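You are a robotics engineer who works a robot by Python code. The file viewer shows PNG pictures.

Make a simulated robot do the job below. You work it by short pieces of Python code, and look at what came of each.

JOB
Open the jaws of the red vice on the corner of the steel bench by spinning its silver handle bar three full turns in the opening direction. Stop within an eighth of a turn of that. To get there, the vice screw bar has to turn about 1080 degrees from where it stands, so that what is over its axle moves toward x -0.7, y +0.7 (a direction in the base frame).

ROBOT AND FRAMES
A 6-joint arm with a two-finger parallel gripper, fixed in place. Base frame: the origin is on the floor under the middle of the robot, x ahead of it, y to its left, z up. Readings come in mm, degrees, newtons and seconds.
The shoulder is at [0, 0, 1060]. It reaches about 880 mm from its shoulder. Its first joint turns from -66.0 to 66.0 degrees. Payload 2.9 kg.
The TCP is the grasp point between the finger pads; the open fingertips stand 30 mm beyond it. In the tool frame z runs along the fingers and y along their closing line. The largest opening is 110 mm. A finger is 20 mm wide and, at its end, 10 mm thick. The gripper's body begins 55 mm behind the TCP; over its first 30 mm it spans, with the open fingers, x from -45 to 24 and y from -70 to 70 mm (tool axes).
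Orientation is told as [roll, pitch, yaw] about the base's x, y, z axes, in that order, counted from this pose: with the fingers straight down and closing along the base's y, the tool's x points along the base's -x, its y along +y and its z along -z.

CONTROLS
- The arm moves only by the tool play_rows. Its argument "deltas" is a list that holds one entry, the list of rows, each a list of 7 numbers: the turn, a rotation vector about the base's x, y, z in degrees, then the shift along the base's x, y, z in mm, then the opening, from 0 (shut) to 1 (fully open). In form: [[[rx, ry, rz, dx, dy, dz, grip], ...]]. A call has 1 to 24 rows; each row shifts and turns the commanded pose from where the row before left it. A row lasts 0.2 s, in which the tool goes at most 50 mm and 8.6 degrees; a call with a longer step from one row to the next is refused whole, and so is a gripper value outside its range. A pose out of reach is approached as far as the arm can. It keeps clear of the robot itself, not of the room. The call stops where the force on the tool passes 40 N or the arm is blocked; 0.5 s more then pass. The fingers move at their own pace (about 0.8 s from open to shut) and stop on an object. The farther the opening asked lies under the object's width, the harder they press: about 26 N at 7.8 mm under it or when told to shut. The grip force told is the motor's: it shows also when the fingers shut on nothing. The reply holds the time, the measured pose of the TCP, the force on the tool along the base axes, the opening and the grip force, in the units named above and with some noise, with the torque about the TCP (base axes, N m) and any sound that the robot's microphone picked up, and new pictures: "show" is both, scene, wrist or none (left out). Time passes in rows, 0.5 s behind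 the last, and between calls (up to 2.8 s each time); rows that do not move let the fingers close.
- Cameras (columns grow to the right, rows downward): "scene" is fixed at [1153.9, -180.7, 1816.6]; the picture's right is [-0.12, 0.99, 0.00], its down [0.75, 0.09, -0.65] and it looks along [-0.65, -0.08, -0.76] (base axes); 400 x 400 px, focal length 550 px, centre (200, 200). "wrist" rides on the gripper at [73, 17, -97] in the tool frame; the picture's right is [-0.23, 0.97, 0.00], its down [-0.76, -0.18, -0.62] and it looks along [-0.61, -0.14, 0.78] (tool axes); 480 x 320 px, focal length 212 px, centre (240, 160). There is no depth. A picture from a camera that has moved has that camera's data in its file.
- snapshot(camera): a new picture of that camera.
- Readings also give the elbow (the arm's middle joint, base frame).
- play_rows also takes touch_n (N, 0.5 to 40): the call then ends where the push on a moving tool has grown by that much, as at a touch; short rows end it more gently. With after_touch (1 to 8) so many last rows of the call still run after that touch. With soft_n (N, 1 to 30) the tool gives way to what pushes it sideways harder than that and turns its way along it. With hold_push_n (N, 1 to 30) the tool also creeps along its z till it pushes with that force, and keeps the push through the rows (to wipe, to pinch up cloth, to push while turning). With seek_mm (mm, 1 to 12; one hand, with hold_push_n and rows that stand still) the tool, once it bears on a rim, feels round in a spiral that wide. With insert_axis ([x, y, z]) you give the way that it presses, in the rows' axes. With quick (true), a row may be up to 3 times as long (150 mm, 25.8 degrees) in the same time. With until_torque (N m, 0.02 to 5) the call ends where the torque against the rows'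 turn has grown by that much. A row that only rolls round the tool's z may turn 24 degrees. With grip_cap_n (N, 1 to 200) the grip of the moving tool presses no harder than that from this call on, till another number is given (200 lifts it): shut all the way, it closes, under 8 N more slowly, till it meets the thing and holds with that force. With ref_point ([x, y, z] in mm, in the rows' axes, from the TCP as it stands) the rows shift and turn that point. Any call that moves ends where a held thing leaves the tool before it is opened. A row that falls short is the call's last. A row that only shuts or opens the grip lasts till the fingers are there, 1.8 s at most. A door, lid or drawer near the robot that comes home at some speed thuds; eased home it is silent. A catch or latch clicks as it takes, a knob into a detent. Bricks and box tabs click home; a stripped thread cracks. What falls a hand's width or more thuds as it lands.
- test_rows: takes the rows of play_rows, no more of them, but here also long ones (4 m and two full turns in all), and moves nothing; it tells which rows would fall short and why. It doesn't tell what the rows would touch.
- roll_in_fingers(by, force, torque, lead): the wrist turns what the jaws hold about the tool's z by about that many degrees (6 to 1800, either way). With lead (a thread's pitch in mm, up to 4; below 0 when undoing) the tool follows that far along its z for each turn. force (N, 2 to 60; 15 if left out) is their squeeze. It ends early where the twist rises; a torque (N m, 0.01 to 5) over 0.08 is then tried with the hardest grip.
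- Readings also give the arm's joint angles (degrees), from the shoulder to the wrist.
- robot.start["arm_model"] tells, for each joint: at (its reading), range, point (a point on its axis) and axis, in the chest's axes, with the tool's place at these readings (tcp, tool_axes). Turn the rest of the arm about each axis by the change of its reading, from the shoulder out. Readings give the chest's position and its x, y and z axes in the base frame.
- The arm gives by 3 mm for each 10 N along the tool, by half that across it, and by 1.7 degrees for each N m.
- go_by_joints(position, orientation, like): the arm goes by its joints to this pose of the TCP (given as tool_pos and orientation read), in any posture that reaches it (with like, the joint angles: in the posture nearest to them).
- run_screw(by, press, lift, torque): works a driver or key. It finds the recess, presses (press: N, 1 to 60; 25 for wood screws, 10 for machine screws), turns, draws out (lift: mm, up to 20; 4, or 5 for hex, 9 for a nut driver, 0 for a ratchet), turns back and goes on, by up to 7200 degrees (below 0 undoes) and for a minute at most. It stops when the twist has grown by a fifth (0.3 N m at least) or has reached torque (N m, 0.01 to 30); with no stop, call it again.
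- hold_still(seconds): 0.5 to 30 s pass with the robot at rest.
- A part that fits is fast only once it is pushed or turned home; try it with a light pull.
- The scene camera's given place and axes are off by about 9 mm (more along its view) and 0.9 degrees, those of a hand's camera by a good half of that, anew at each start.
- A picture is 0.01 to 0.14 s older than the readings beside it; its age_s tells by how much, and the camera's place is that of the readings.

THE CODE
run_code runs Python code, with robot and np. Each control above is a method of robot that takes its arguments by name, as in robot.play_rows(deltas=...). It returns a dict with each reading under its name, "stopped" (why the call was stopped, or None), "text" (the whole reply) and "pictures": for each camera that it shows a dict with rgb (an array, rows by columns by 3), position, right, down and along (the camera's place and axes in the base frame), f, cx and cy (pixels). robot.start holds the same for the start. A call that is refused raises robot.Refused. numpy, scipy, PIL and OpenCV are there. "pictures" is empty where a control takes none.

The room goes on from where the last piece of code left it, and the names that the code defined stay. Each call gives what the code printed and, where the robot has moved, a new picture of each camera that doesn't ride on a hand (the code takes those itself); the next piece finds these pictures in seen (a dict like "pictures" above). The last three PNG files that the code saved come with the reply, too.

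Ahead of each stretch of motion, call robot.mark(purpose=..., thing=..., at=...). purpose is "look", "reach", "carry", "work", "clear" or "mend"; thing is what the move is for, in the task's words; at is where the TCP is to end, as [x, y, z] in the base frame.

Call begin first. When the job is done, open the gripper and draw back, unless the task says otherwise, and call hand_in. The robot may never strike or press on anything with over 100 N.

Request:
begin()

```text
The code runs in /workdir/runs/start0.
t: 0.0
tool_pos: [385.3, 12.4, 1002.1]
orientation: [0.0, 0.0, 0.1]
contact_force: [-0.4, -0.6, -0.5]
moment: [0.0, 0.04, 0.0]
finger_gap: 110.2
gripper_force: 0.1
joint angles: [-1.9, 17.9, 0.0, 116.0, 0.0, 46.1, 1.9]
elbow: [139.7, 5.3, 1396.8]
chest position: [-0.2, -0.0, 1059.0]
chest axes: [[1.0, 0.0, 0.0], [0.0, 1.0, 0.0], [0.0, 0.0, 1.0]]
at 0 s; pictures: scene
```

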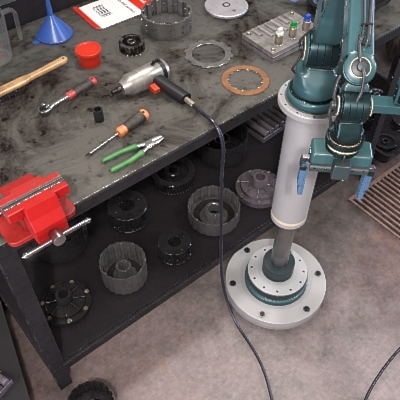

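```python
from PIL import Image
import pprint
s=robot.start
for k,v in s.items():
    if k!='pictures': print(k, v)
for k,p in s['pictures'].items():
    print(k,{a:b for a,b in p.items() if a!='rgb'})
sc=robot.snapshot(camera='scene'); wr=robot.snapshot(camera='wrist')
print(sc.keys())
P=sc['pictures']['scene'];W=wr['pictures']['wrist']
print({a:b for a,b in W.items() if a!='rgb'})
Image.fromarray(P['rgb']).resize((1200,1200),Image.LANCZOS).save('s.png')
Image.fromarray(P['rgb'][160:290,0:130]).resize((1040,1040),Image.BICUBIC).save('c.png')
Image.fromarray(W['rgb']).resize((960,640),Image.LANCZOS).save('w.png')
```

```text
stopped None
text t: 0.0
tool_pos: [385.3, 12.4, 1002.1]
orientation: [0.0, 0.0, 0.1]
contact_force: [-0.4, -0.6, -0.5]
moment: [0.0, 0.04, 0.0]
finger_gap: 110.2
gripper_force: 0.1
joint angles: [-1.9, 17.9, 0.0, 116.0, 0.0, 46.1, 1.9]
elbow: [139.7, 5.3, 1396.8]
chest position: [-0.2, -0.0, 1059.0]
chest axes: [[1.0, 0.0, 0.0], [0.0, 1.0, 0.0], [0.0, 0.0, 1.0]]
t 0.0
tool_pos [385.3, 12.4, 1002.1]
orientation [0.0, 0.0, 0.1]
contact_force [-0.4, -0.6, -0.5]
moment [0.0, 0.04, 0.0]
finger_gap 110.2
gripper_force 0.1
joint angles [-1.9, 17.9, 0.0, 116.0, 0.0, 46.1, 1.9]
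elbow [139.7, 5.3, 1396.8]
chest position [-0.2, -0.0, 1059.0]
chest axes [[1.0, 0.0, 0.0], [0.0, 1.0, 0.0], [0.0, 0.0, 1.0]]
arm_model {'at': [-1.88, 17.92, 0.0, 116.02, 0.0, 46.06, 1.88], 'range': [[-64.0, 64.0], [-84.0, 118.0], [0.0, 0.0], [2.0, 147.0], [-84.0, 84.0], [-115.0, 115.0], [-172.0, 172.0]], 'point': [[0.0, 0.0, -119.0], [0.0, 0.0, 0.0], [33.9, 1.1, 104.8], [140.6, 4.6, 340.4], [342.3, 11.2, 186.4], [385.9, 12.7, 144.3], [385.9, 12.7, 78.3]], 'axis': [[0.0, 0.0, -1.0], [-0.0328, 0.9995, 0.0], [0.0, 0.0, 0.0], [-0.0328, 0.9995, 0.0], [-0.6935, -0.0228, -0.7201], [-0.0328, 0.9995, 0.0], [0.0, 0.0, -1.0]], 'slides': [False, False, False, False, False, False, False], 'tcp': [385.9, 12.7, -56.7], 'tool_axes': [[-1.0, 0.0, 0.0], [0.0, 1.0, 0.0], [0.0, 0.0, -1.0]]}
scene {'position': array([1153.9, -180.7, 1816.6]), 'right': array([-0.1247,  0.9922,  0.    ]), 'down': array([ 0.7523,  0.0945, -0.652 ]), 'along': array([-0.6469, -0.0813, -0.7582]), 'f': 549.5, 'cx': 200.0, 'cy': 200.0, 'age_s': 0.073}
wrist {'position': array([ 312.8,   28.5, 1100.1]), 'right': array([ 0.2273,  0.9738, -0.0017]), 'down': array([ 0.7617, -0.1767,  0.6233]), 'along': array([ 0.6067, -0.143 , -0.782 ]), 'f': 211.7, 'cx': 240.0, 'cy': 160.0, 'age_s': 0.096}
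dict_keys(['stopped', 'text', 'taken', 'pictures'])
{'position': array([ 312.8,   28.5, 1100.1]), 'right': array([ 0.2273,  0.9738, -0.0017]), 'down': array([ 0.7617, -0.1767,  0.6233]), 'along': array([ 0.6067, -0.143 , -0.782 ]), 'f': 211.7, 'cx': 240.0, 'cy': 160.0, 'age_s': 0.096}
at 0 s; pictures: s.png, c.png, w.png
```

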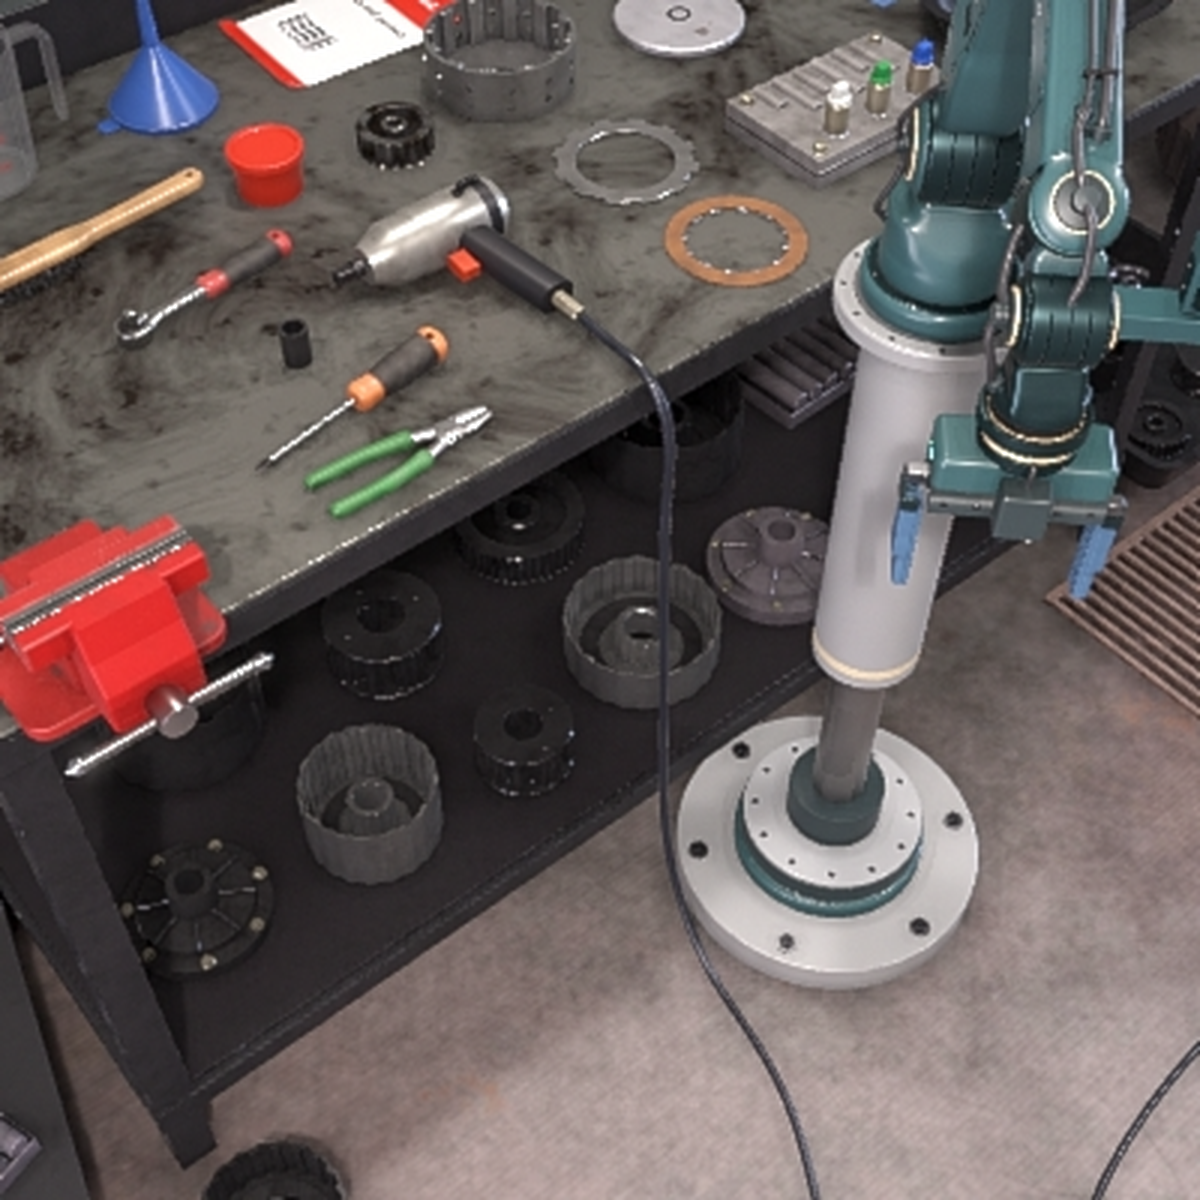

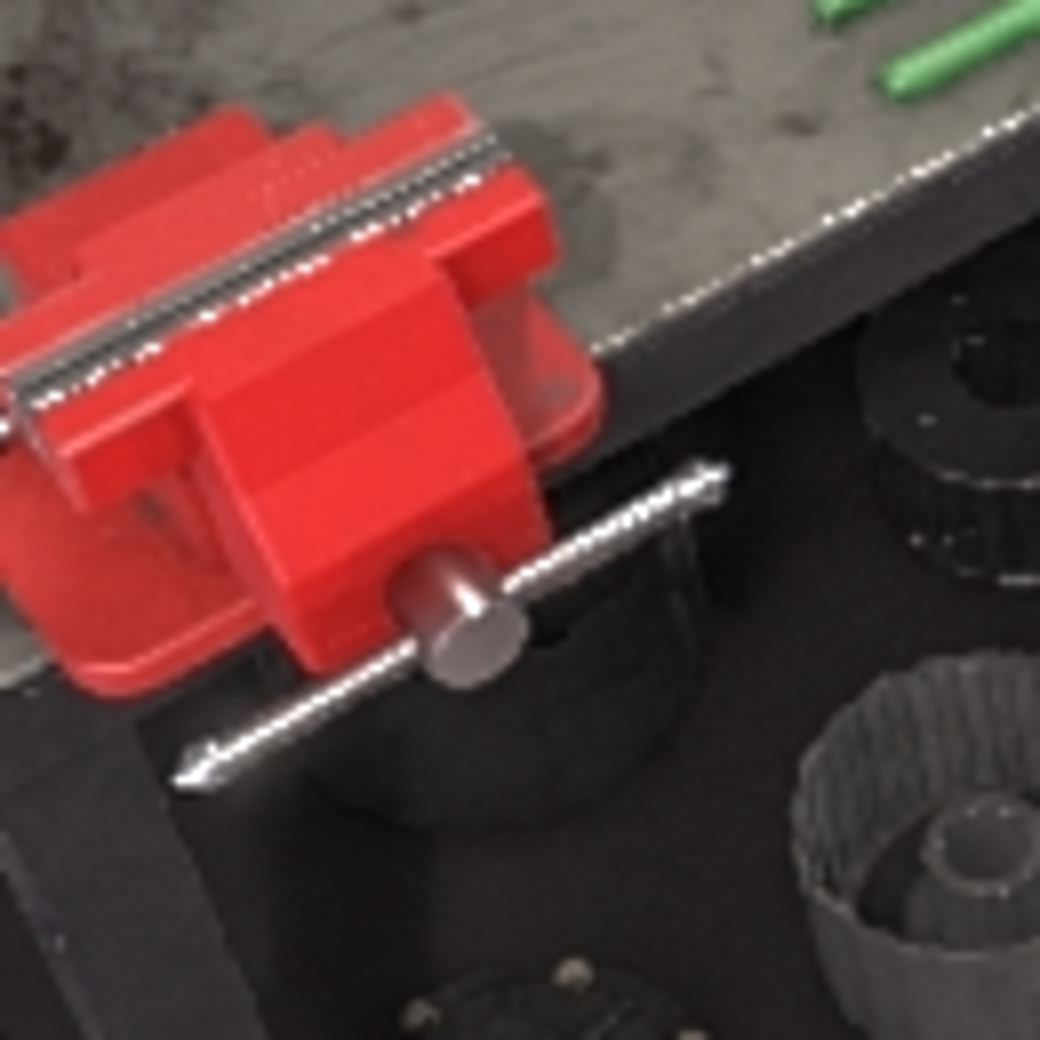

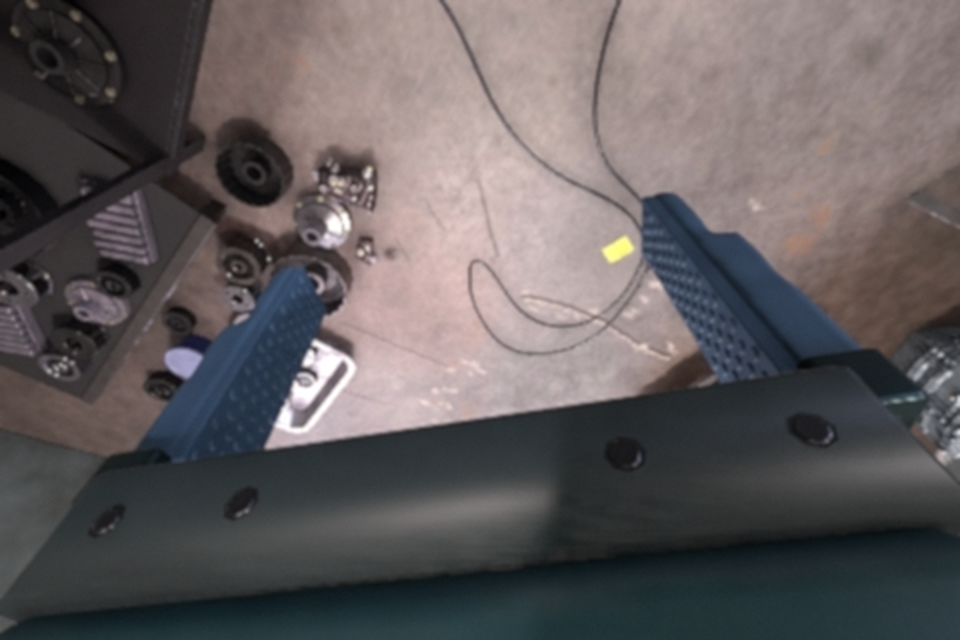

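```python
def ray(P,u,v):
    d=P['along']+(u-P['cx'])/P['f']*P['right']+(v-P['cy'])/P['f']*P['down']
    return d/np.linalg.norm(d)
def onz(P,u,v,z):
    d=ray(P,u,v);return P['position']+d*(z-P['position'][2])/d[2]
def proj(P,X):
    d=np.array(X)-P['position'];return np.array([P['cx']+P['f']*d@P['right']/(d@P['along']),P['cy']+P['f']*d@P['down']/(d@P['along'])])
np.set_printoptions(precision=1,suppress=True)
# averaged scene picture
ims=[robot.snapshot(camera='scene')['pictures']['scene']['rgb'].astype(float) for i in range(8)]
S0=np.mean(ims,0)
Image.fromarray(S0[160:290,0:130].astype(np.uint8)).resize((1040,1040),Image.BICUBIC).save('c.png')
g=(255*(S0/255)**0.55).astype(np.uint8)
Image.fromarray(g[220:400,0:180]).resize((1080,1080),Image.BICUBIC).save('leg.png')
print('foot',onz(P,62,388.5,0),onz(P,72,382,0))
for z in (800,850,900,950):
    a=onz(P,600/8,160+350/8,z);b=onz(P,830/3,283/3,z);c=onz(P,0,160+690/8,z)
    print(z,'edge',c,a,b,np.degrees(np.arctan2(*(b-c)[1::-1])))
    e1=onz(P,195/8,160+772/8,z);e2=onz(P,708/8,160+480/8,z)
    print('   bar',e1,e2,np.linalg.norm(e1-e2),np.degrees(np.arctan2(*(e2-e1)[1::-1])),'hubface',onz(P,478/8,160+640/8,z))
```

```text
foot [ 492.4 -732.2    0. ] [ 466.4 -704.9    0. ]
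800 edge [ 481.  -723.9  800. ] [ 336.2 -589.1  800. ] [-145.7 -118.1  800. ] 135.96838293451984
   bar [ 501.4 -659.5  800. ] [ 381.4 -543.7  800. ] 166.82016335745456 136.0137090272922 hubface [ 446.9 -594.2  800. ]
850 edge [ 514.1 -697.2  850. ] [ 376.5 -569.   850. ] [ -81.7 -121.2  850. ] 135.96838293451984
   bar [ 533.5 -636.   850. ] [ 419.3 -525.8  850. ] 158.6153550081799 136.01370902729224 hubface [ 481.7 -573.8  850. ]
900 edge [ 547.2 -670.5  900. ] [ 416.7 -548.9  900. ] [ -17.8 -124.3  900. ] 135.96838293451987
   bar [ 565.6 -612.4  900. ] [ 457.3 -508.   900. ] 150.41054665890522 136.01370902729224 hubface [ 516.4 -553.5  900. ]
950 edge [ 580.3 -643.8  950. ] [ 456.9 -528.8  950. ] [  46.1 -127.3  950. ] 135.96838293451984
   bar [ 597.7 -588.9  950. ] [ 495.3 -490.1  950. ] 142.20573830963036 136.0137090272922 hubface [ 551.2 -533.1  950. ]
at 0 s; pictures: c.png, leg.png
```

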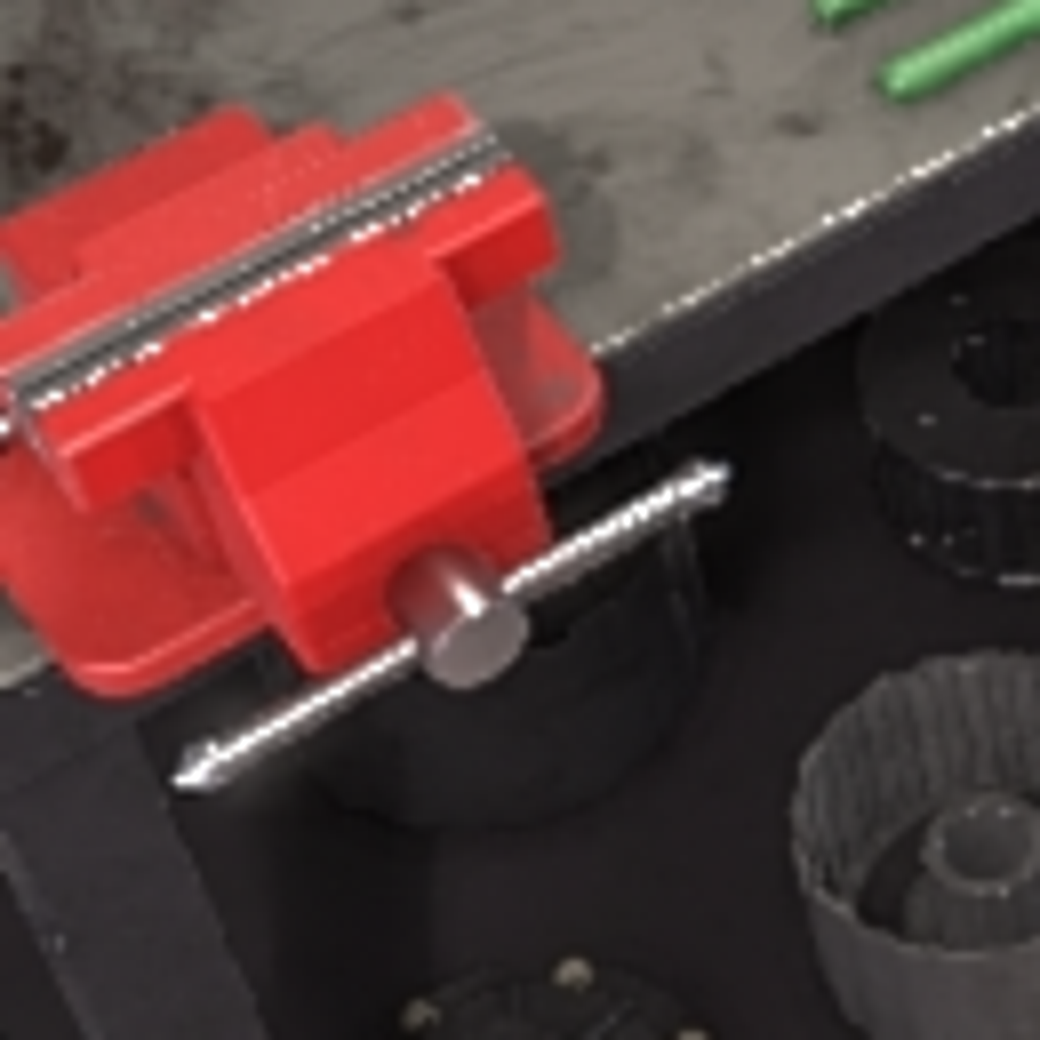

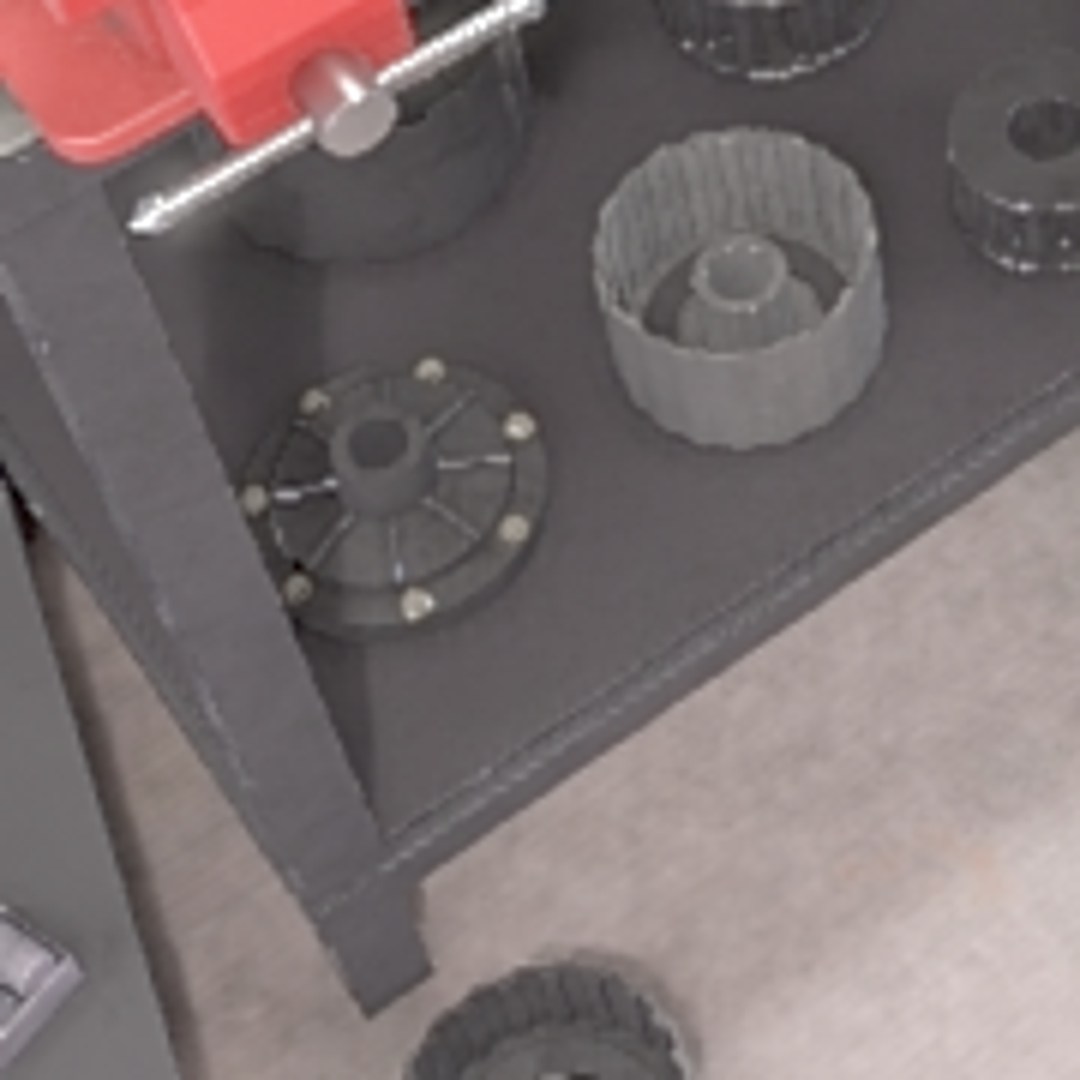

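```python
from scipy.spatial.transform import Rotation as Rot
from scipy.optimize import least_squares
AM=robot.start['arm_model']
q0=np.array(AM['at']);PT=np.array(AM['point'])+[0,0,1059.];AX=np.array(AM['axis']);RNG=np.array(AM['range'])
TCP0=np.array(AM['tcp'])+[0,0,1059.];R0=np.array(AM['tool_axes']).T
def fk(q):
    R=np.eye(3);t=np.zeros(3)
    for i in range(7):
        if i==2: continue
        Ri=Rot.from_rotvec(AX[i]/np.linalg.norm(AX[i])*np.radians(q[i]-q0[i])).as_matrix()
        ti=PT[i]-Ri@PT[i]
        t=R@ti+t;R=R@Ri
    return R@TCP0+t,R@R0
idx=[0,1,3,4,5,6]
def ik(p,R,qi):
    def f(x):
        q=np.zeros(7);q[idx]=x
        pp,RR=fk(q)
        return np.r_[pp-p,200*Rot.from_matrix(RR@R.T).as_rotvec()]
    x0=np.clip(np.array(qi)[idx],RNG[idx,0]+.1,RNG[idx,1]-.1)
    r=least_squares(f,x0,bounds=(RNG[idx,0],RNG[idx,1]))
    q=np.zeros(7);q[idx]=r.x
    return q,np.linalg.norm(r.fun)
def ori2R(o): return Rot.from_euler('xyz',o,degrees=True).as_matrix()@R0
def R2ori(R): return Rot.from_matrix(R@R0.T).as_euler('xyz',degrees=True)
a=np.radians(46);N=np.array([np.cos(a),np.sin(a),0]);E=np.array([-np.sin(a),np.cos(a),0]);Z=np.array([0,0,1.])
C=np.array([476,-581,850.])
def toolR(beta,gam,roll=0):
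    # beta: angle to bar plane; gam: in-plane dip below level ; roll 0: +x (camera) away from plane
    b,g=np.radians([beta,gam])
    u=-E*np.cos(g)-Z*np.sin(g)
    z=-N*np.sin(b)+u*np.cos(b)
    x=N*np.cos(b)+u*np.sin(b)
    R=np.c_[x,np.cross(z,x),z]
    return R@Rot.from_euler('z',roll,degrees=True).as_matrix()
for beta in (45,50,55):
  for gam in (20,35,50):
    R=toolR(beta,gam);print('beta',beta,'gam',gam,R2ori(R))
    for ph in (0,90,180,250):
        p=C+50*(np.cos(np.radians(ph))*Z+np.sin(np.radians(ph))*E)-R[:,2]*18
        q,e=ik(p,R,[40,60,0,50,40,40,60])
        print('   ',ph,q,round(e,1),round(np.linalg.norm(p-201*R[:,2]-[0,0,1059])))
```

```text
beta 45 gam 20 [  75.6  -14.  -177.2]
    0 [ 32.8  76.9   0.   53.   56.3  -8.3 108.9] 0.0 614
    90 [ 31.6  76.6   0.   67.8  59.8 -15.3 122. ] 0.0 576
    180 [ 32.8  92.1   0.   38.4  56.3  -8.6 109.4] 0.0 638
    250 [ 34.2 100.3   0.   10.5  52.1   1.8  92.9] 10.1 674
beta 45 gam 35 [  63.7  -23.9 -173.3]
    0 [33.3 75.8  0.  47.  53.8  5.9 92.3] 0.0 627
    90 [ 32.3  73.3   0.   65.6  54.2  -3.  105.6] 0.0 586
    180 [33.3 90.3  0.  34.3 53.7  4.9 93.6] 0.0 646
    250 [34.7 96.5  0.  11.9 51.  13.  80.8] 17.2 683
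beta 45 gam 50 [  49.9  -32.8 -166.7]
    0 [33.4 83.8  0.  22.5 59.7 25.6 66.6] 0.0 651
    90 [32.9 73.6  0.  57.1 53.  12.  88.2] 0.0 607
    180 [33.7 96.2  0.  13.9 56.5 23.1 70.7] 6.0 665
    250 [35.5 93.4  0.  13.1 50.6 22.6 69.4] 33.0 705
beta 50 gam 20 [ 76.8 -15.2 177.8]
    0 [ 31.6  81.9   0.   42.2  61.6  -3.2 104.8] 0.0 629
    90 [ 30.4  80.    0.   60.4  64.2  -9.9 119.7] 0.0 592
    180 [ 31.6 104.3   0.   10.6  61.3   1.2  96.7] 0.4 654
    250 [ 33.6 100.4   0.   10.6  54.8   1.9  93.1] 23.6 689
beta 50 gam 35 [  65.8  -26.1 -178.3]
    0 [32.  82.4  0.  33.8 60.7 10.  86.2] 0.0 641
    90 [ 31.   77.3   0.   58.1  59.9   1.  103.3] 0.0 600
    180 [ 32.1 100.4   0.   12.3  60.2  11.5  83.3] 4.7 660
    250 [34.  97.   0.  11.9 54.  11.6 80.7] 29.7 698
beta 50 gam 50 [  52.5  -35.9 -171.5]
    0 [32.4 88.   0.  15.  64.7 24.5 62.4] 9.3 662
    90 [31.5 78.3  0.  48.8 59.8 14.5 84.4] 0.0 619
    180 [32.9 97.1  0.  13.7 59.5 20.6 70.5] 17.3 678
    250 [34.6 94.2  0.  13.1 53.7 20.1 68.8] 43.5 717
beta 55 gam 20 [ 78.2 -16.3 172.7]
    0 [30.6 91.4  0.  21.  67.4  3.1 94.4] 0.0 645
    90 [ 29.4  84.3   0.   50.8  68.7  -4.9 115.7] 0.0 608
    180 [ 31.2 104.2   0.   10.8  63.6   1.6  96.8] 14.6 670
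    250 [ 33.  100.5   0.   10.6  57.3   1.9  93.2] 37.4 705
beta 55 gam 35 [ 68.1 -28.  176.5]
    0 [31.  92.   0.  13.2 67.5 14.  75.5] 5.9 655
    90 [29.9 82.3  0.  48.1 65.8  4.9 98.9] 0.0 616
    180 [ 31.6 100.9   0.   12.2  62.7  10.4  83.3] 18.1 676
    250 [33.4 97.5  0.  11.9 56.7 10.3 80.6] 42.5 713
beta 55 gam 50 [  55.6  -38.9 -176.6]
    0 [31.7 89.2  0.  14.7 67.4 21.4 62.1] 19.9 675
    90 [30.3 84.9  0.  36.1 67.4 17.  77.6] 0.0 632
    180 [32.2 98.   0.  13.6 62.3 18.3 70.2] 28.9 691
    250 [33.8 95.   0.  13.  56.5 17.7 68.3] 54.4 730
at 0 s; pictures: none, as the robot has not moved
```

```python
def maxbeta(ph,Rr,gam,depth=18,j4min=25):
    best=None;q=[35,70,0,50,40,0,100]
    for beta in range(20,70,2):
        R=toolR(beta,gam)
        p=C+Rr*(np.cos(np.radians(ph))*Z+np.sin(np.radians(ph))*E)-R[:,2]*depth
        q,e=ik(p,R,q)
        if e<0.5 and q[3]>=j4min: best=beta
        else: break
    return best
for Rr in (40,55):
  for gam in (5,15,25):
    print(Rr,gam,[maxbeta(ph,Rr,gam) for ph in range(0,360,45)])
Image.fromarray(S0[110:210,290:390].astype(np.uint8)).resize((1000,1000),Image.BICUBIC).save('g.png')
```

```text
40 5 [52, 58, 58, 54, 46, 40, 40, 46]
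40 15 [54, 58, 60, 54, 48, 42, 42, 46]
40 25 [52, 58, 60, 56, 48, 42, 42, 46]
55 5 [54, 60, 62, 54, 44, 36, 36, 44]
55 15 [54, 62, 62, 56, 46, 38, 38, 44]
55 25 [54, 60, 62, 56, 48, 38, 38, 44]
at 0 s; pictures: g.png
```

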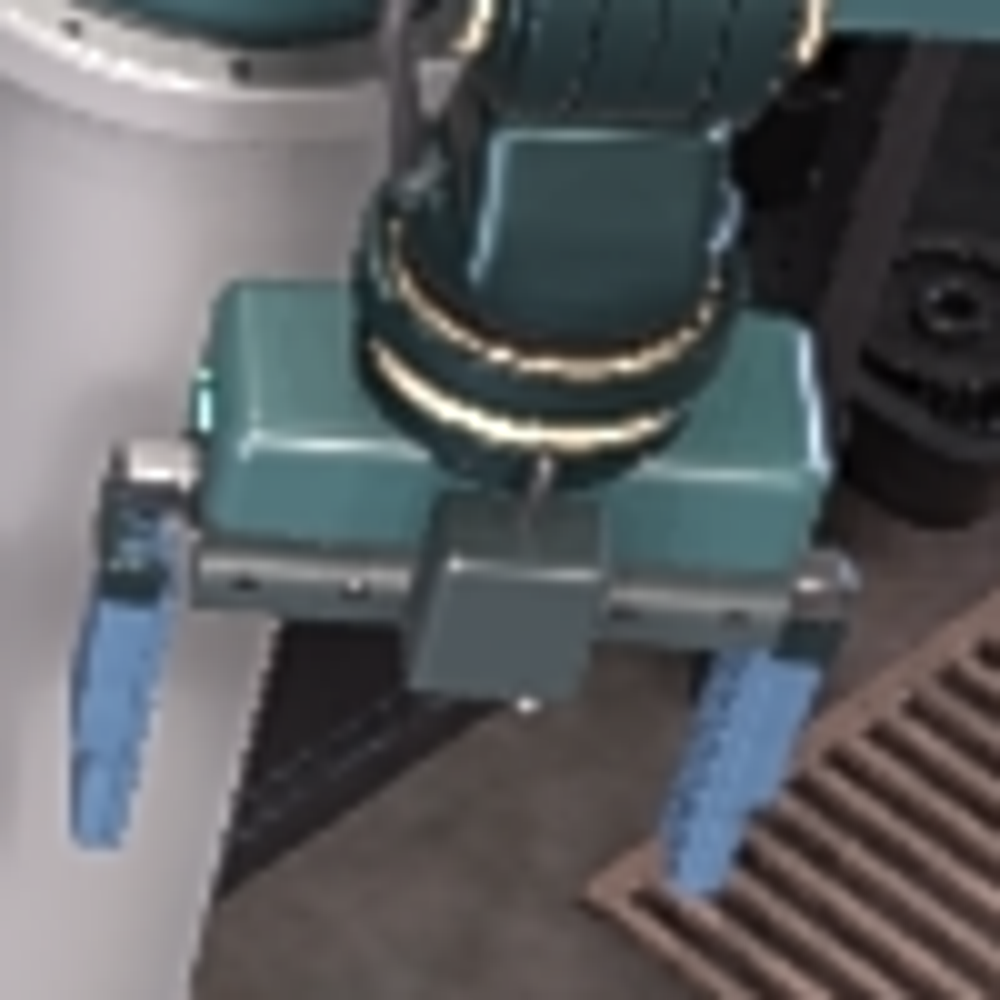

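```python
def rows_from(poses,p_start,R_start,grips):
    rows=[];p,R=p_start,R_start
    for (pp,RR),g in zip(poses,grips):
        rv=np.degrees(Rot.from_matrix(RR@R.T).as_rotvec())
        rows.append([float(x) for x in np.r_[rv,pp-p,g]]);p,R=pp,RR
    return rows
RW=toolR(42,15)
tipA=C+120*N+55*E+30*Z
pA=tipA-30*RW[:,2]
qA,e=ik(pA,RW,[30,70,0,60,55,0,110]);print(qA,e,pA,R2ori(RW))
n=24
ts=np.arange(1,n+1)/n
# trapezoid speed profile
def trap(n,k):
    v=np.ones(n)
    for i in range(k): v[i]=v[-1-i]=(i+1)/(k+1)
    return np.cumsum(v)/v.sum()
ss=trap(n,1)
p0=np.array(robot.start['tool_pos']);Rs=ori2R(robot.start['orientation'])
poses=[fk(q0+(qA-q0)*s) for s in ss]
rowsA=rows_from(poses,p0,Rs,[1]*n)
for (p,R),r in zip(poses,rowsA): print(p,R2ori(R),round(np.linalg.norm(r[:3]),1),round(np.linalg.norm(r[3:6]),1),'n',round((p+30*R[:,2]-C)@N))
print(robot.test_rows(deltas=[rowsA])['text'])
```

```text
[ 18.6  75.4   0.   66.7  67.7  -9.6 127.9] 5.357918363830571e-13 [ 518.2 -427.1  885.8] [  78.7  -10.  -175. ]
[396.5   4.7 998.5] [-0.9 -1.1 -4.2] 4.6 14.0 n 366
[416.8 -12.1 990.8] [ -2.5  -3.7 -12.5] 8.9 27.5 n 368
[435.9 -30.1 983.3] [ -3.6  -6.6 -20.7] 8.8 27.3 n 368
[453.8 -49.1 975.8] [ -4.1  -9.8 -28.8] 8.7 27.1 n 366
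[470.3 -69.  968.5] [ -4.1 -13.1 -36.7] 8.7 26.9 n 363
[485.4 -89.7 961.4] [ -3.4 -16.6 -44.7] 8.6 26.6 n 358
[ 499.  -111.   954.6] [ -2.1 -20.1 -52.7] 8.5 26.2 n 351
[ 511.1 -132.7  947.9] [ -0.  -23.6 -60.9] 8.4 25.8 n 343
[ 521.6 -154.8  941.6] [  2.8 -26.8 -69.2] 8.3 25.3 n 334
[ 530.6 -177.1  935.6] [  6.3 -29.8 -77.8] 8.1 24.7 n 323
[ 538.  -199.4  930. ] [ 10.7 -32.3 -86.7] 8.0 24.2 n 311
[ 543.9 -221.5  924.6] [ 15.8 -34.2 -95.9] 7.9 23.5 n 298
[ 548.3 -243.4  919.7] [  21.5  -35.6 -105.2] 7.8 22.9 n 284
[ 551.2 -264.9  915. ] [  27.7  -36.2 -114.6] 7.7 22.2 n 269
[ 552.7 -285.9  910.8] [  34.1  -36.  -123.8] 7.5 21.4 n 254
[ 552.8 -306.2  906.8] [  40.6  -35.  -132.7] 7.4 20.7 n 238
[ 551.6 -325.7  903.2] [  46.9  -33.3 -140.9] 7.2 19.9 n 222
[ 549.2 -344.4  899.9] [  52.9  -30.9 -148.4] 7.1 19.1 n 206
[ 545.7 -362.   896.9] [  58.4  -27.9 -155.1] 6.9 18.2 n 190
[ 541.1 -378.6  894.1] [  63.6  -24.4 -161. ] 6.8 17.4 n 174
[ 535.6 -394.   891.5] [  68.3  -20.6 -166. ] 6.6 16.6 n 158
[ 529.2 -408.2  889.1] [  72.7  -16.5 -170.2] 6.5 15.7 n 142
[ 522.1 -421.1  886.9] [  76.8  -12.2 -173.6] 6.3 14.9 n 127
[ 518.2 -427.1  885.8] [  78.7  -10.  -175. ] 3.1 7.2 n 120
every row is in reach
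at 0 s; pictures: scene
```

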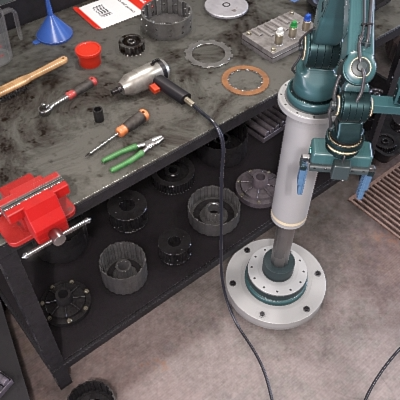

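```python
fine=np.linspace(0,1,241);fp=[fk(q0+(qA-q0)*s) for s in fine]
L=np.r_[0,np.cumsum([Rot.from_matrix(fp[i+1][1]@fp[i][1].T).magnitude() for i in range(240)])]
ss=np.interp(trap(24,2)*L[-1],L,fine)
poses=[fk(q0+(qA-q0)*s) for s in ss]
rowsA=rows_from(poses,p0,Rs,[1]*24)
mx=max(np.linalg.norm(r[:3]) for r in rowsA);print(mx)
assert mx<8.6
robot.mark(purpose='reach',thing='silver handle bar of the red vice',at=[float(x) for x in pA])
r=robot.play_rows(deltas=[rowsA],show='both')
print(r['text'])
cmd_p,cmd_R=poses[-1]
def avg(cam,k=6):
    ps=[robot.snapshot(camera=cam)['pictures'][cam] for i in range(k)]
    o=dict(ps[-1]);o['rgb']=np.mean([p['rgb'].astype(float) for p in ps],0).astype(np.uint8)
    for key in('position','right','down','along'): o[key]=np.mean([p[key] for p in ps],0)
    return o
WA=avg('wrist');SA=avg('scene');rA=r
Image.fromarray(WA['rgb']).resize((1440,960),Image.BICUBIC).save('w.png')
Image.fromarray(SA['rgb'][130:330,0:200]).resize((1200,1200),Image.BICUBIC).save('s.png')
```

```text
8.102143255376198
t: 5.2
tool_pos: [517.1, -426.4, 886.8]
orientation: [78.9, -10.0, -174.9]
contact_force: [-0.3, -0.3, 0.2]
moment: [-0.03, 0.0, 0.01]
finger_gap: 110.2
gripper_force: 0.1
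joint angles: [18.6, 75.3, 0.0, 67.1, 67.7, -9.9, 128.1]
elbow: [345.6, -117.6, 1121.1]
joints allow a turn about the tool's z of: [40.0, -300.0]
chest position: [-0.2, -0.0, 1059.0]
chest axes: [[1.0, 0.0, 0.0], [0.0, 1.0, 0.0], [0.0, 0.0, 1.0]]
at 5 s; pictures: scene, w.png, s.png
```

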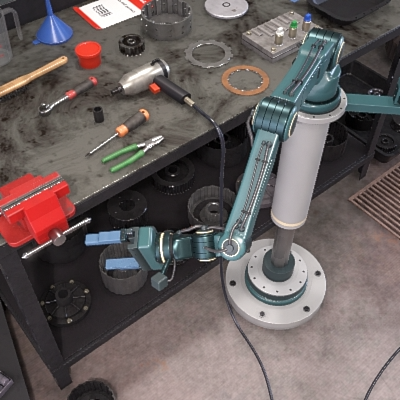

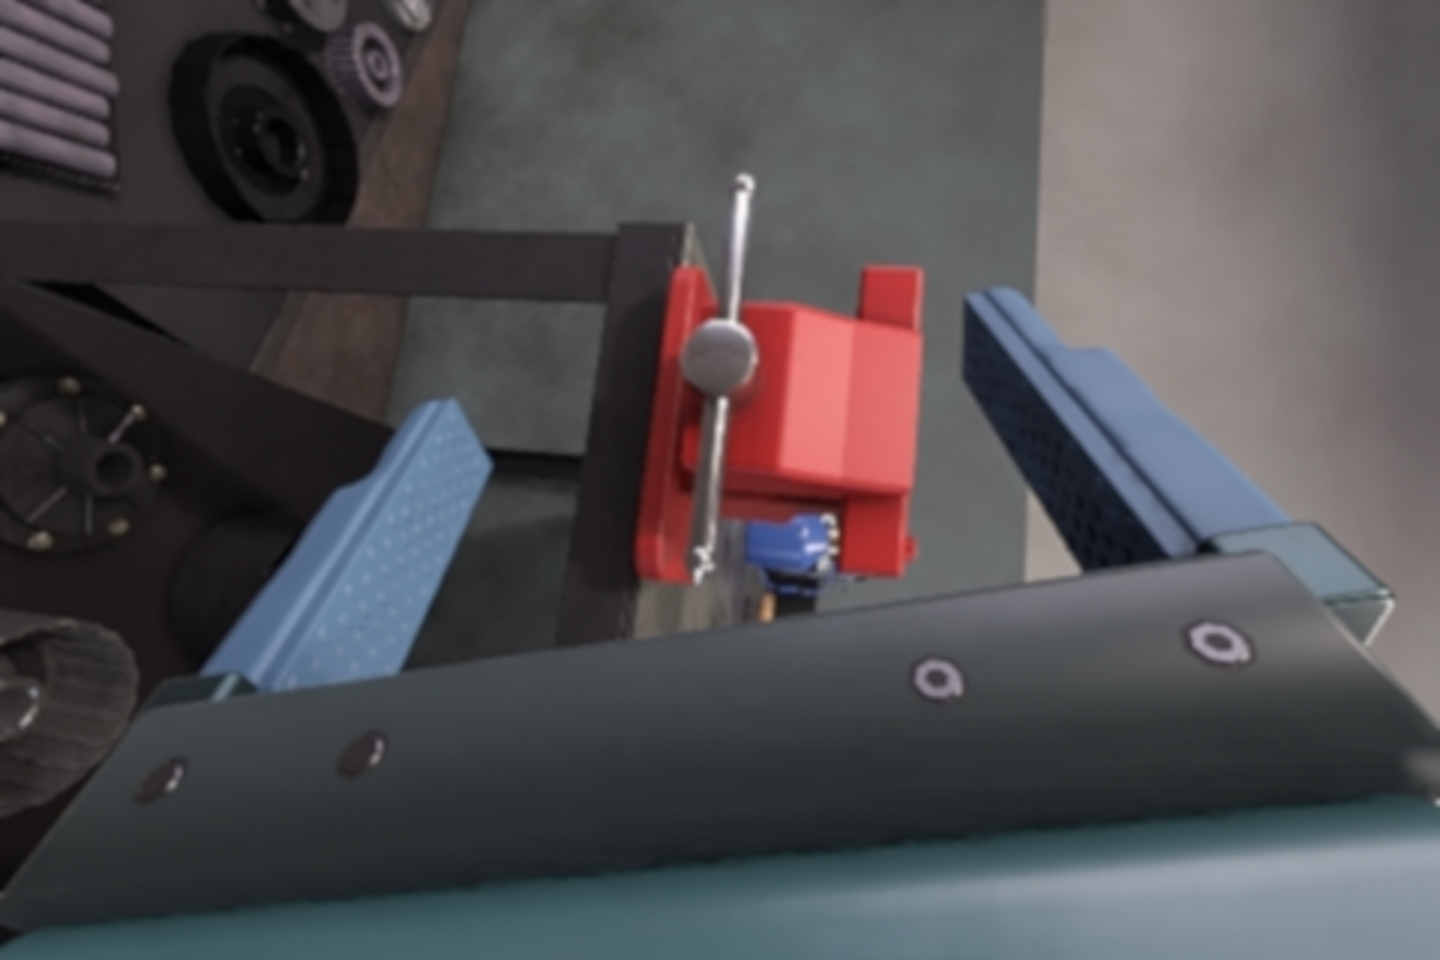

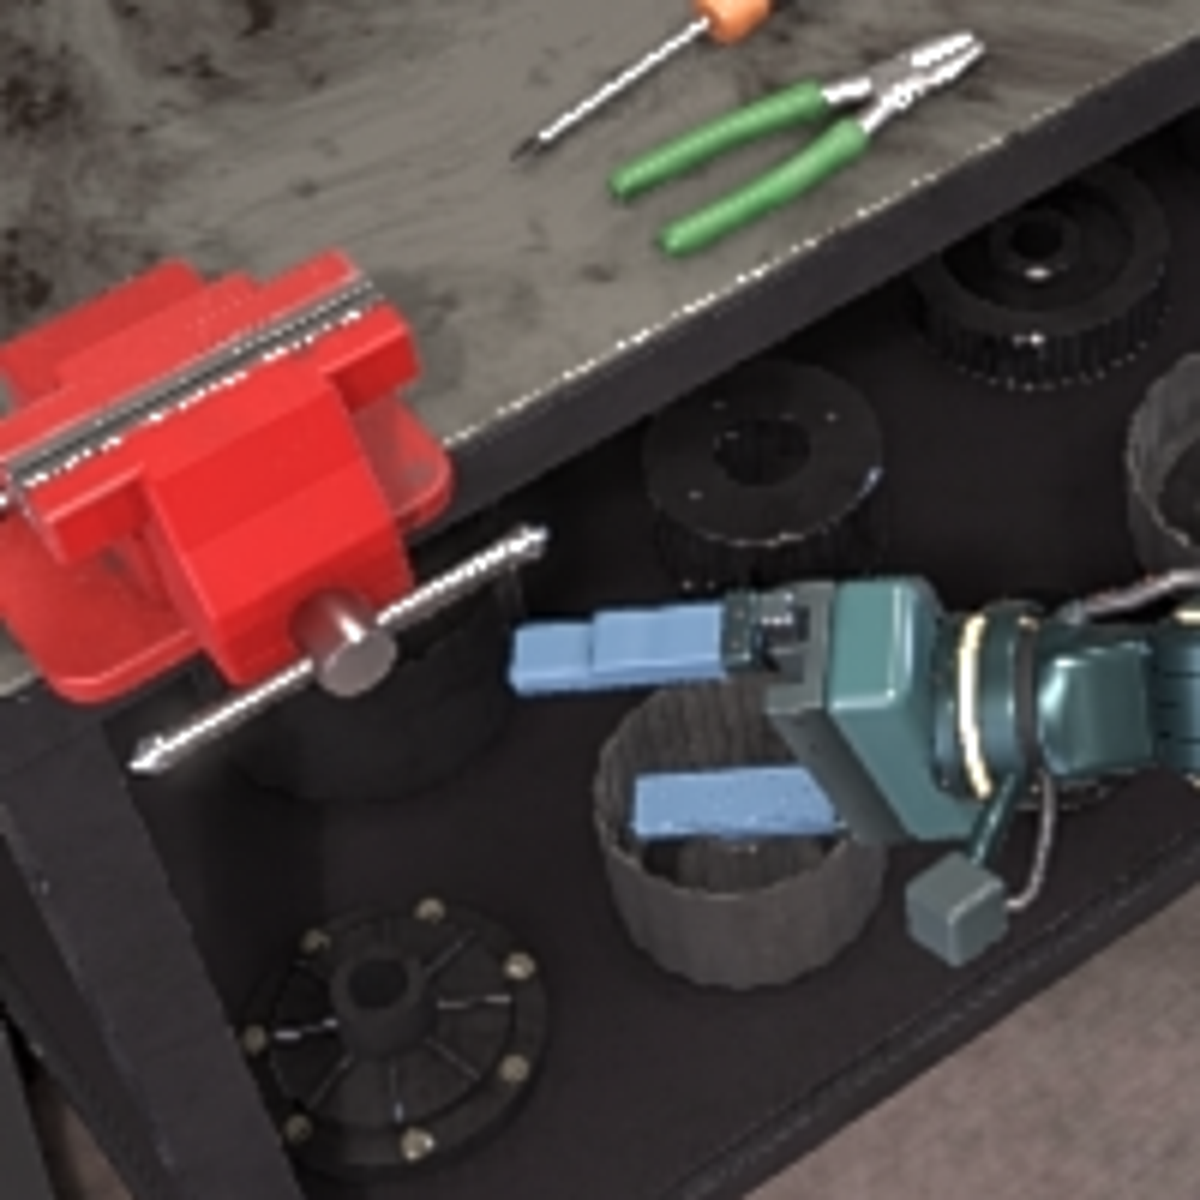

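```python
from PIL import ImageDraw
def crop(Pc,box,k,name,pts=None,grid=10,gamma=1):
    x0,y0,x1,y1=box
    a=Pc['rgb'][y0:y1,x0:x1]
    if gamma!=1: a=(255*(a/255.)**gamma).astype(np.uint8)
    im=Image.fromarray(a).resize(((x1-x0)*k,(y1-y0)*k),Image.BICUBIC);d=ImageDraw.Draw(im)
    if grid:
        for x in range((x0//grid+1)*grid,x1,grid): d.line([((x-x0)*k,0),((x-x0)*k,8)],fill='yellow');d.text(((x-x0)*k+2,8),str(x),fill='yellow')
        for y in range((y0//grid+1)*grid,y1,grid): d.line([(0,(y-y0)*k),(8,(y-y0)*k)],fill='yellow');d.text((10,(y-y0)*k-5),str(y),fill='yellow')
    if pts is not None:
        for u,v in pts:
            x,y=(u-x0)*k,(v-y0)*k;d.ellipse([x-2,y-2,x+2,y+2],fill='lime')
    im.save(name)
def tri(obs):
    A=np.zeros((3,3));b=np.zeros(3)
    for Pc,u,v in obs:
        d=ray(Pc,u,v);M=np.eye(3)-np.outer(d,d);A+=M;b+=M@Pc['position']
    X=np.linalg.solve(A,b)
    return X,[np.linalg.norm(np.cross(X-Pc['position'],ray(Pc,u,v))) for Pc,u,v in obs]
for nm,w,s in (('far ball',(744/3,184/3),(195/8,160+772/8)),('near ball',(703/3,563/3),(708/8,160+480/8)),('hub face',(719/3,357/3),(478/8,160+640/8))):
    print(nm,tri([(WA,*w),(SA,*s)]))
pT=np.array(rA['tool_pos']);RT=ori2R(rA['orientation'])
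fc=[pT+RT@np.array([x,y,30]) for x in(-10,10) for y in(-65,-55,55,65)]
crop(WA,(100,40,400,240),5,'w.png',[proj(WA,X) for X in fc])
crop(SA,(0,200,170,300),8,'s.png',[proj(SA,X) for X in fc])
crop(WA,(200,45,320,205),8,'w2.png')
```

```text
far ball (array([ 533.2, -633.4,  856.9]), [np.float64(3.9737799668717018), np.float64(3.9737799668716445)])
near ball (array([ 415.5, -519.3,  856.3]), [np.float64(8.826972942798845), np.float64(8.82697294279896)])
hub face (array([ 479.2, -571.2,  855.3]), [np.float64(5.280108192520007), np.float64(5.280108192519975)])
at 5 s; pictures: w.png, s.png, w2.png
```

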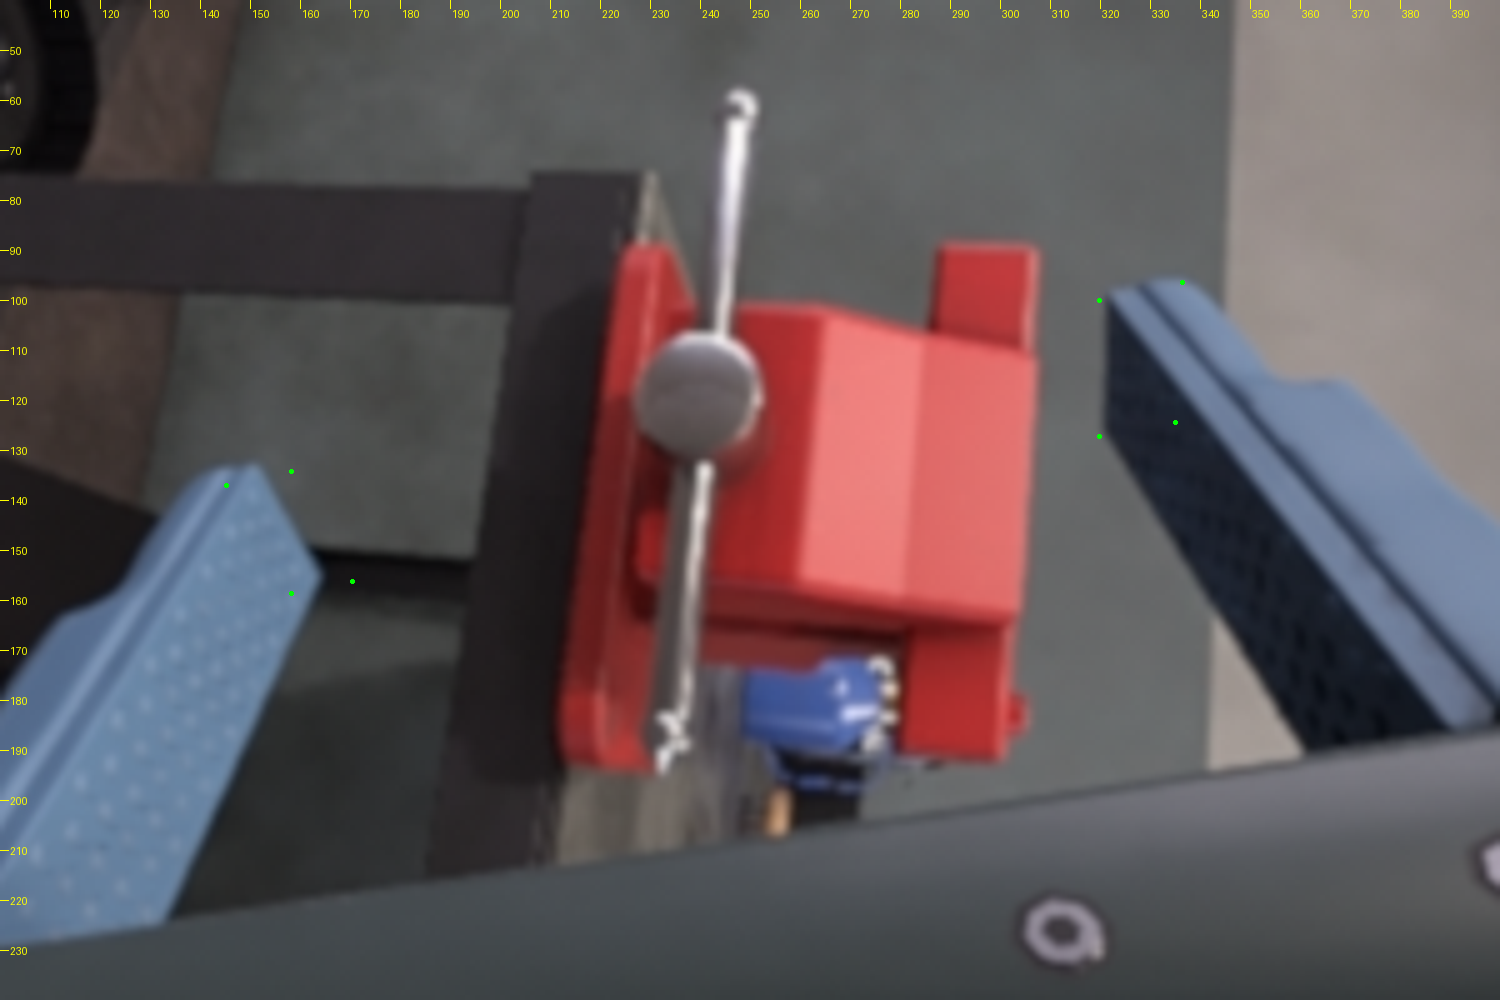

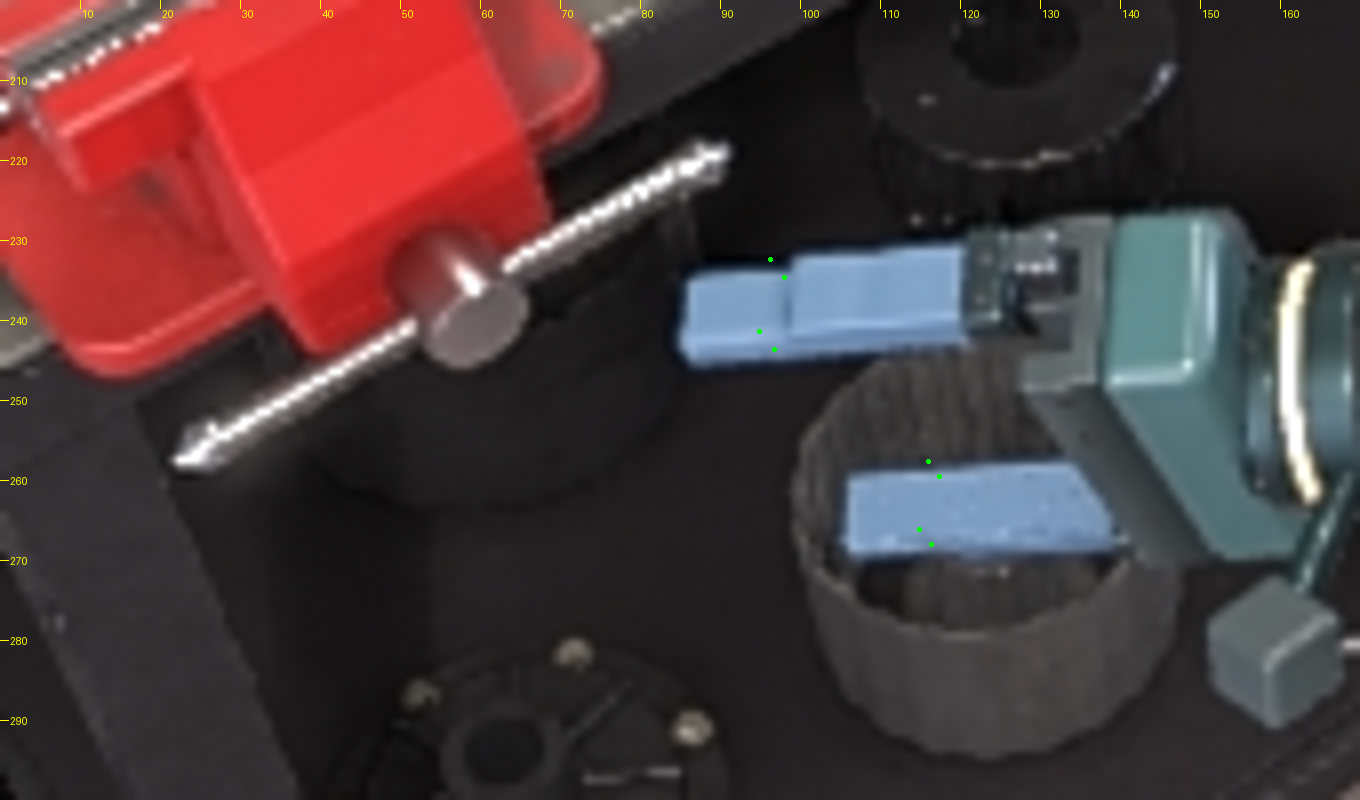

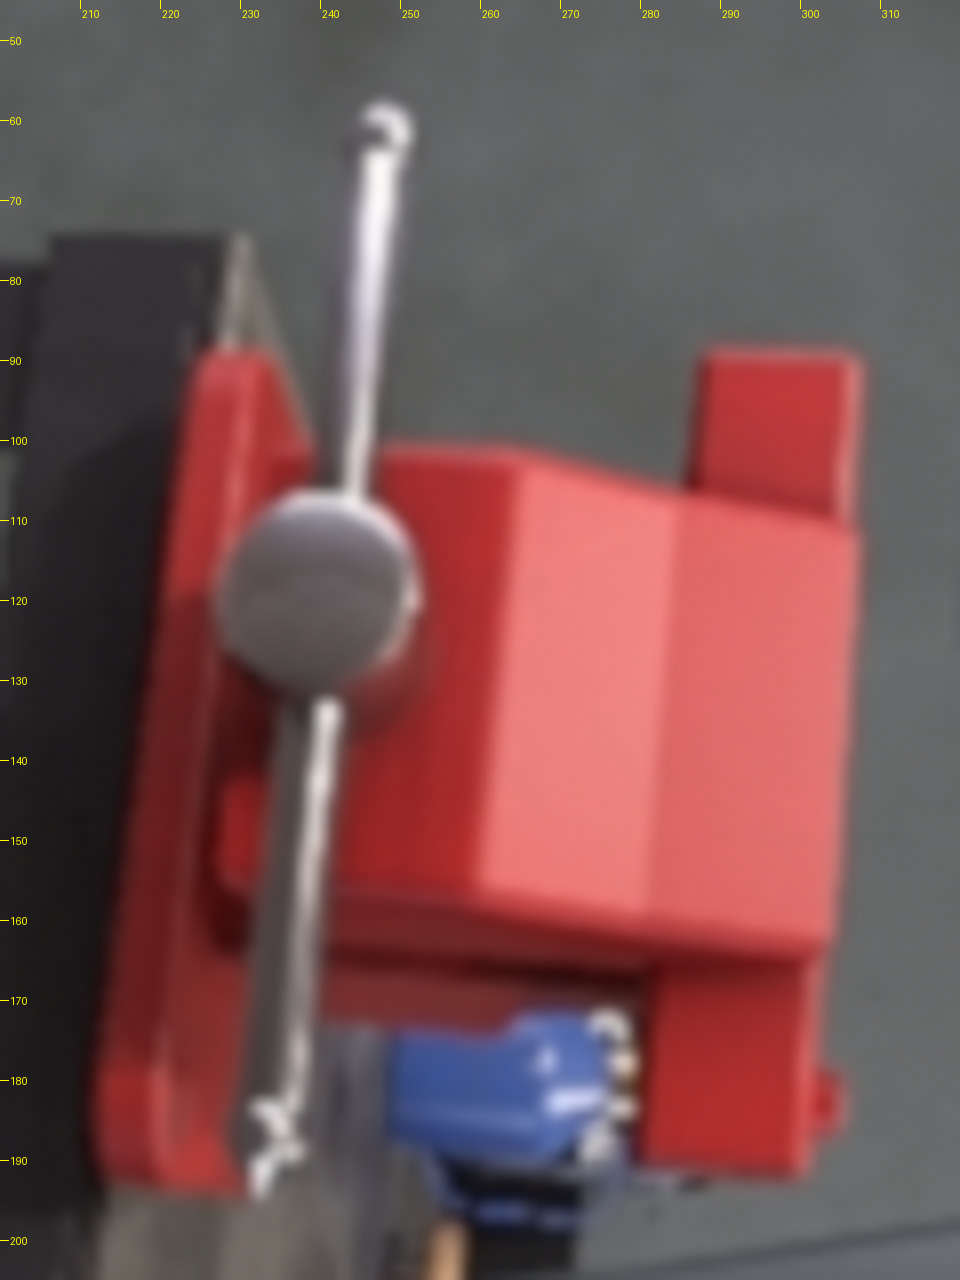

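```python
P0=dict(P);P0['rgb']=S0.astype(np.uint8)
crop(W,(0,0,130,110),9,'w0.png',gamma=0.6)
crop(WA,(0,100,90,200),10,'wa.png',gamma=0.6)
crop(P0,(0,160,100,265),12,'s0.png',gamma=0.8)
```

```text
at 5 s; pictures: w0.png, wa.png, s0.png
```

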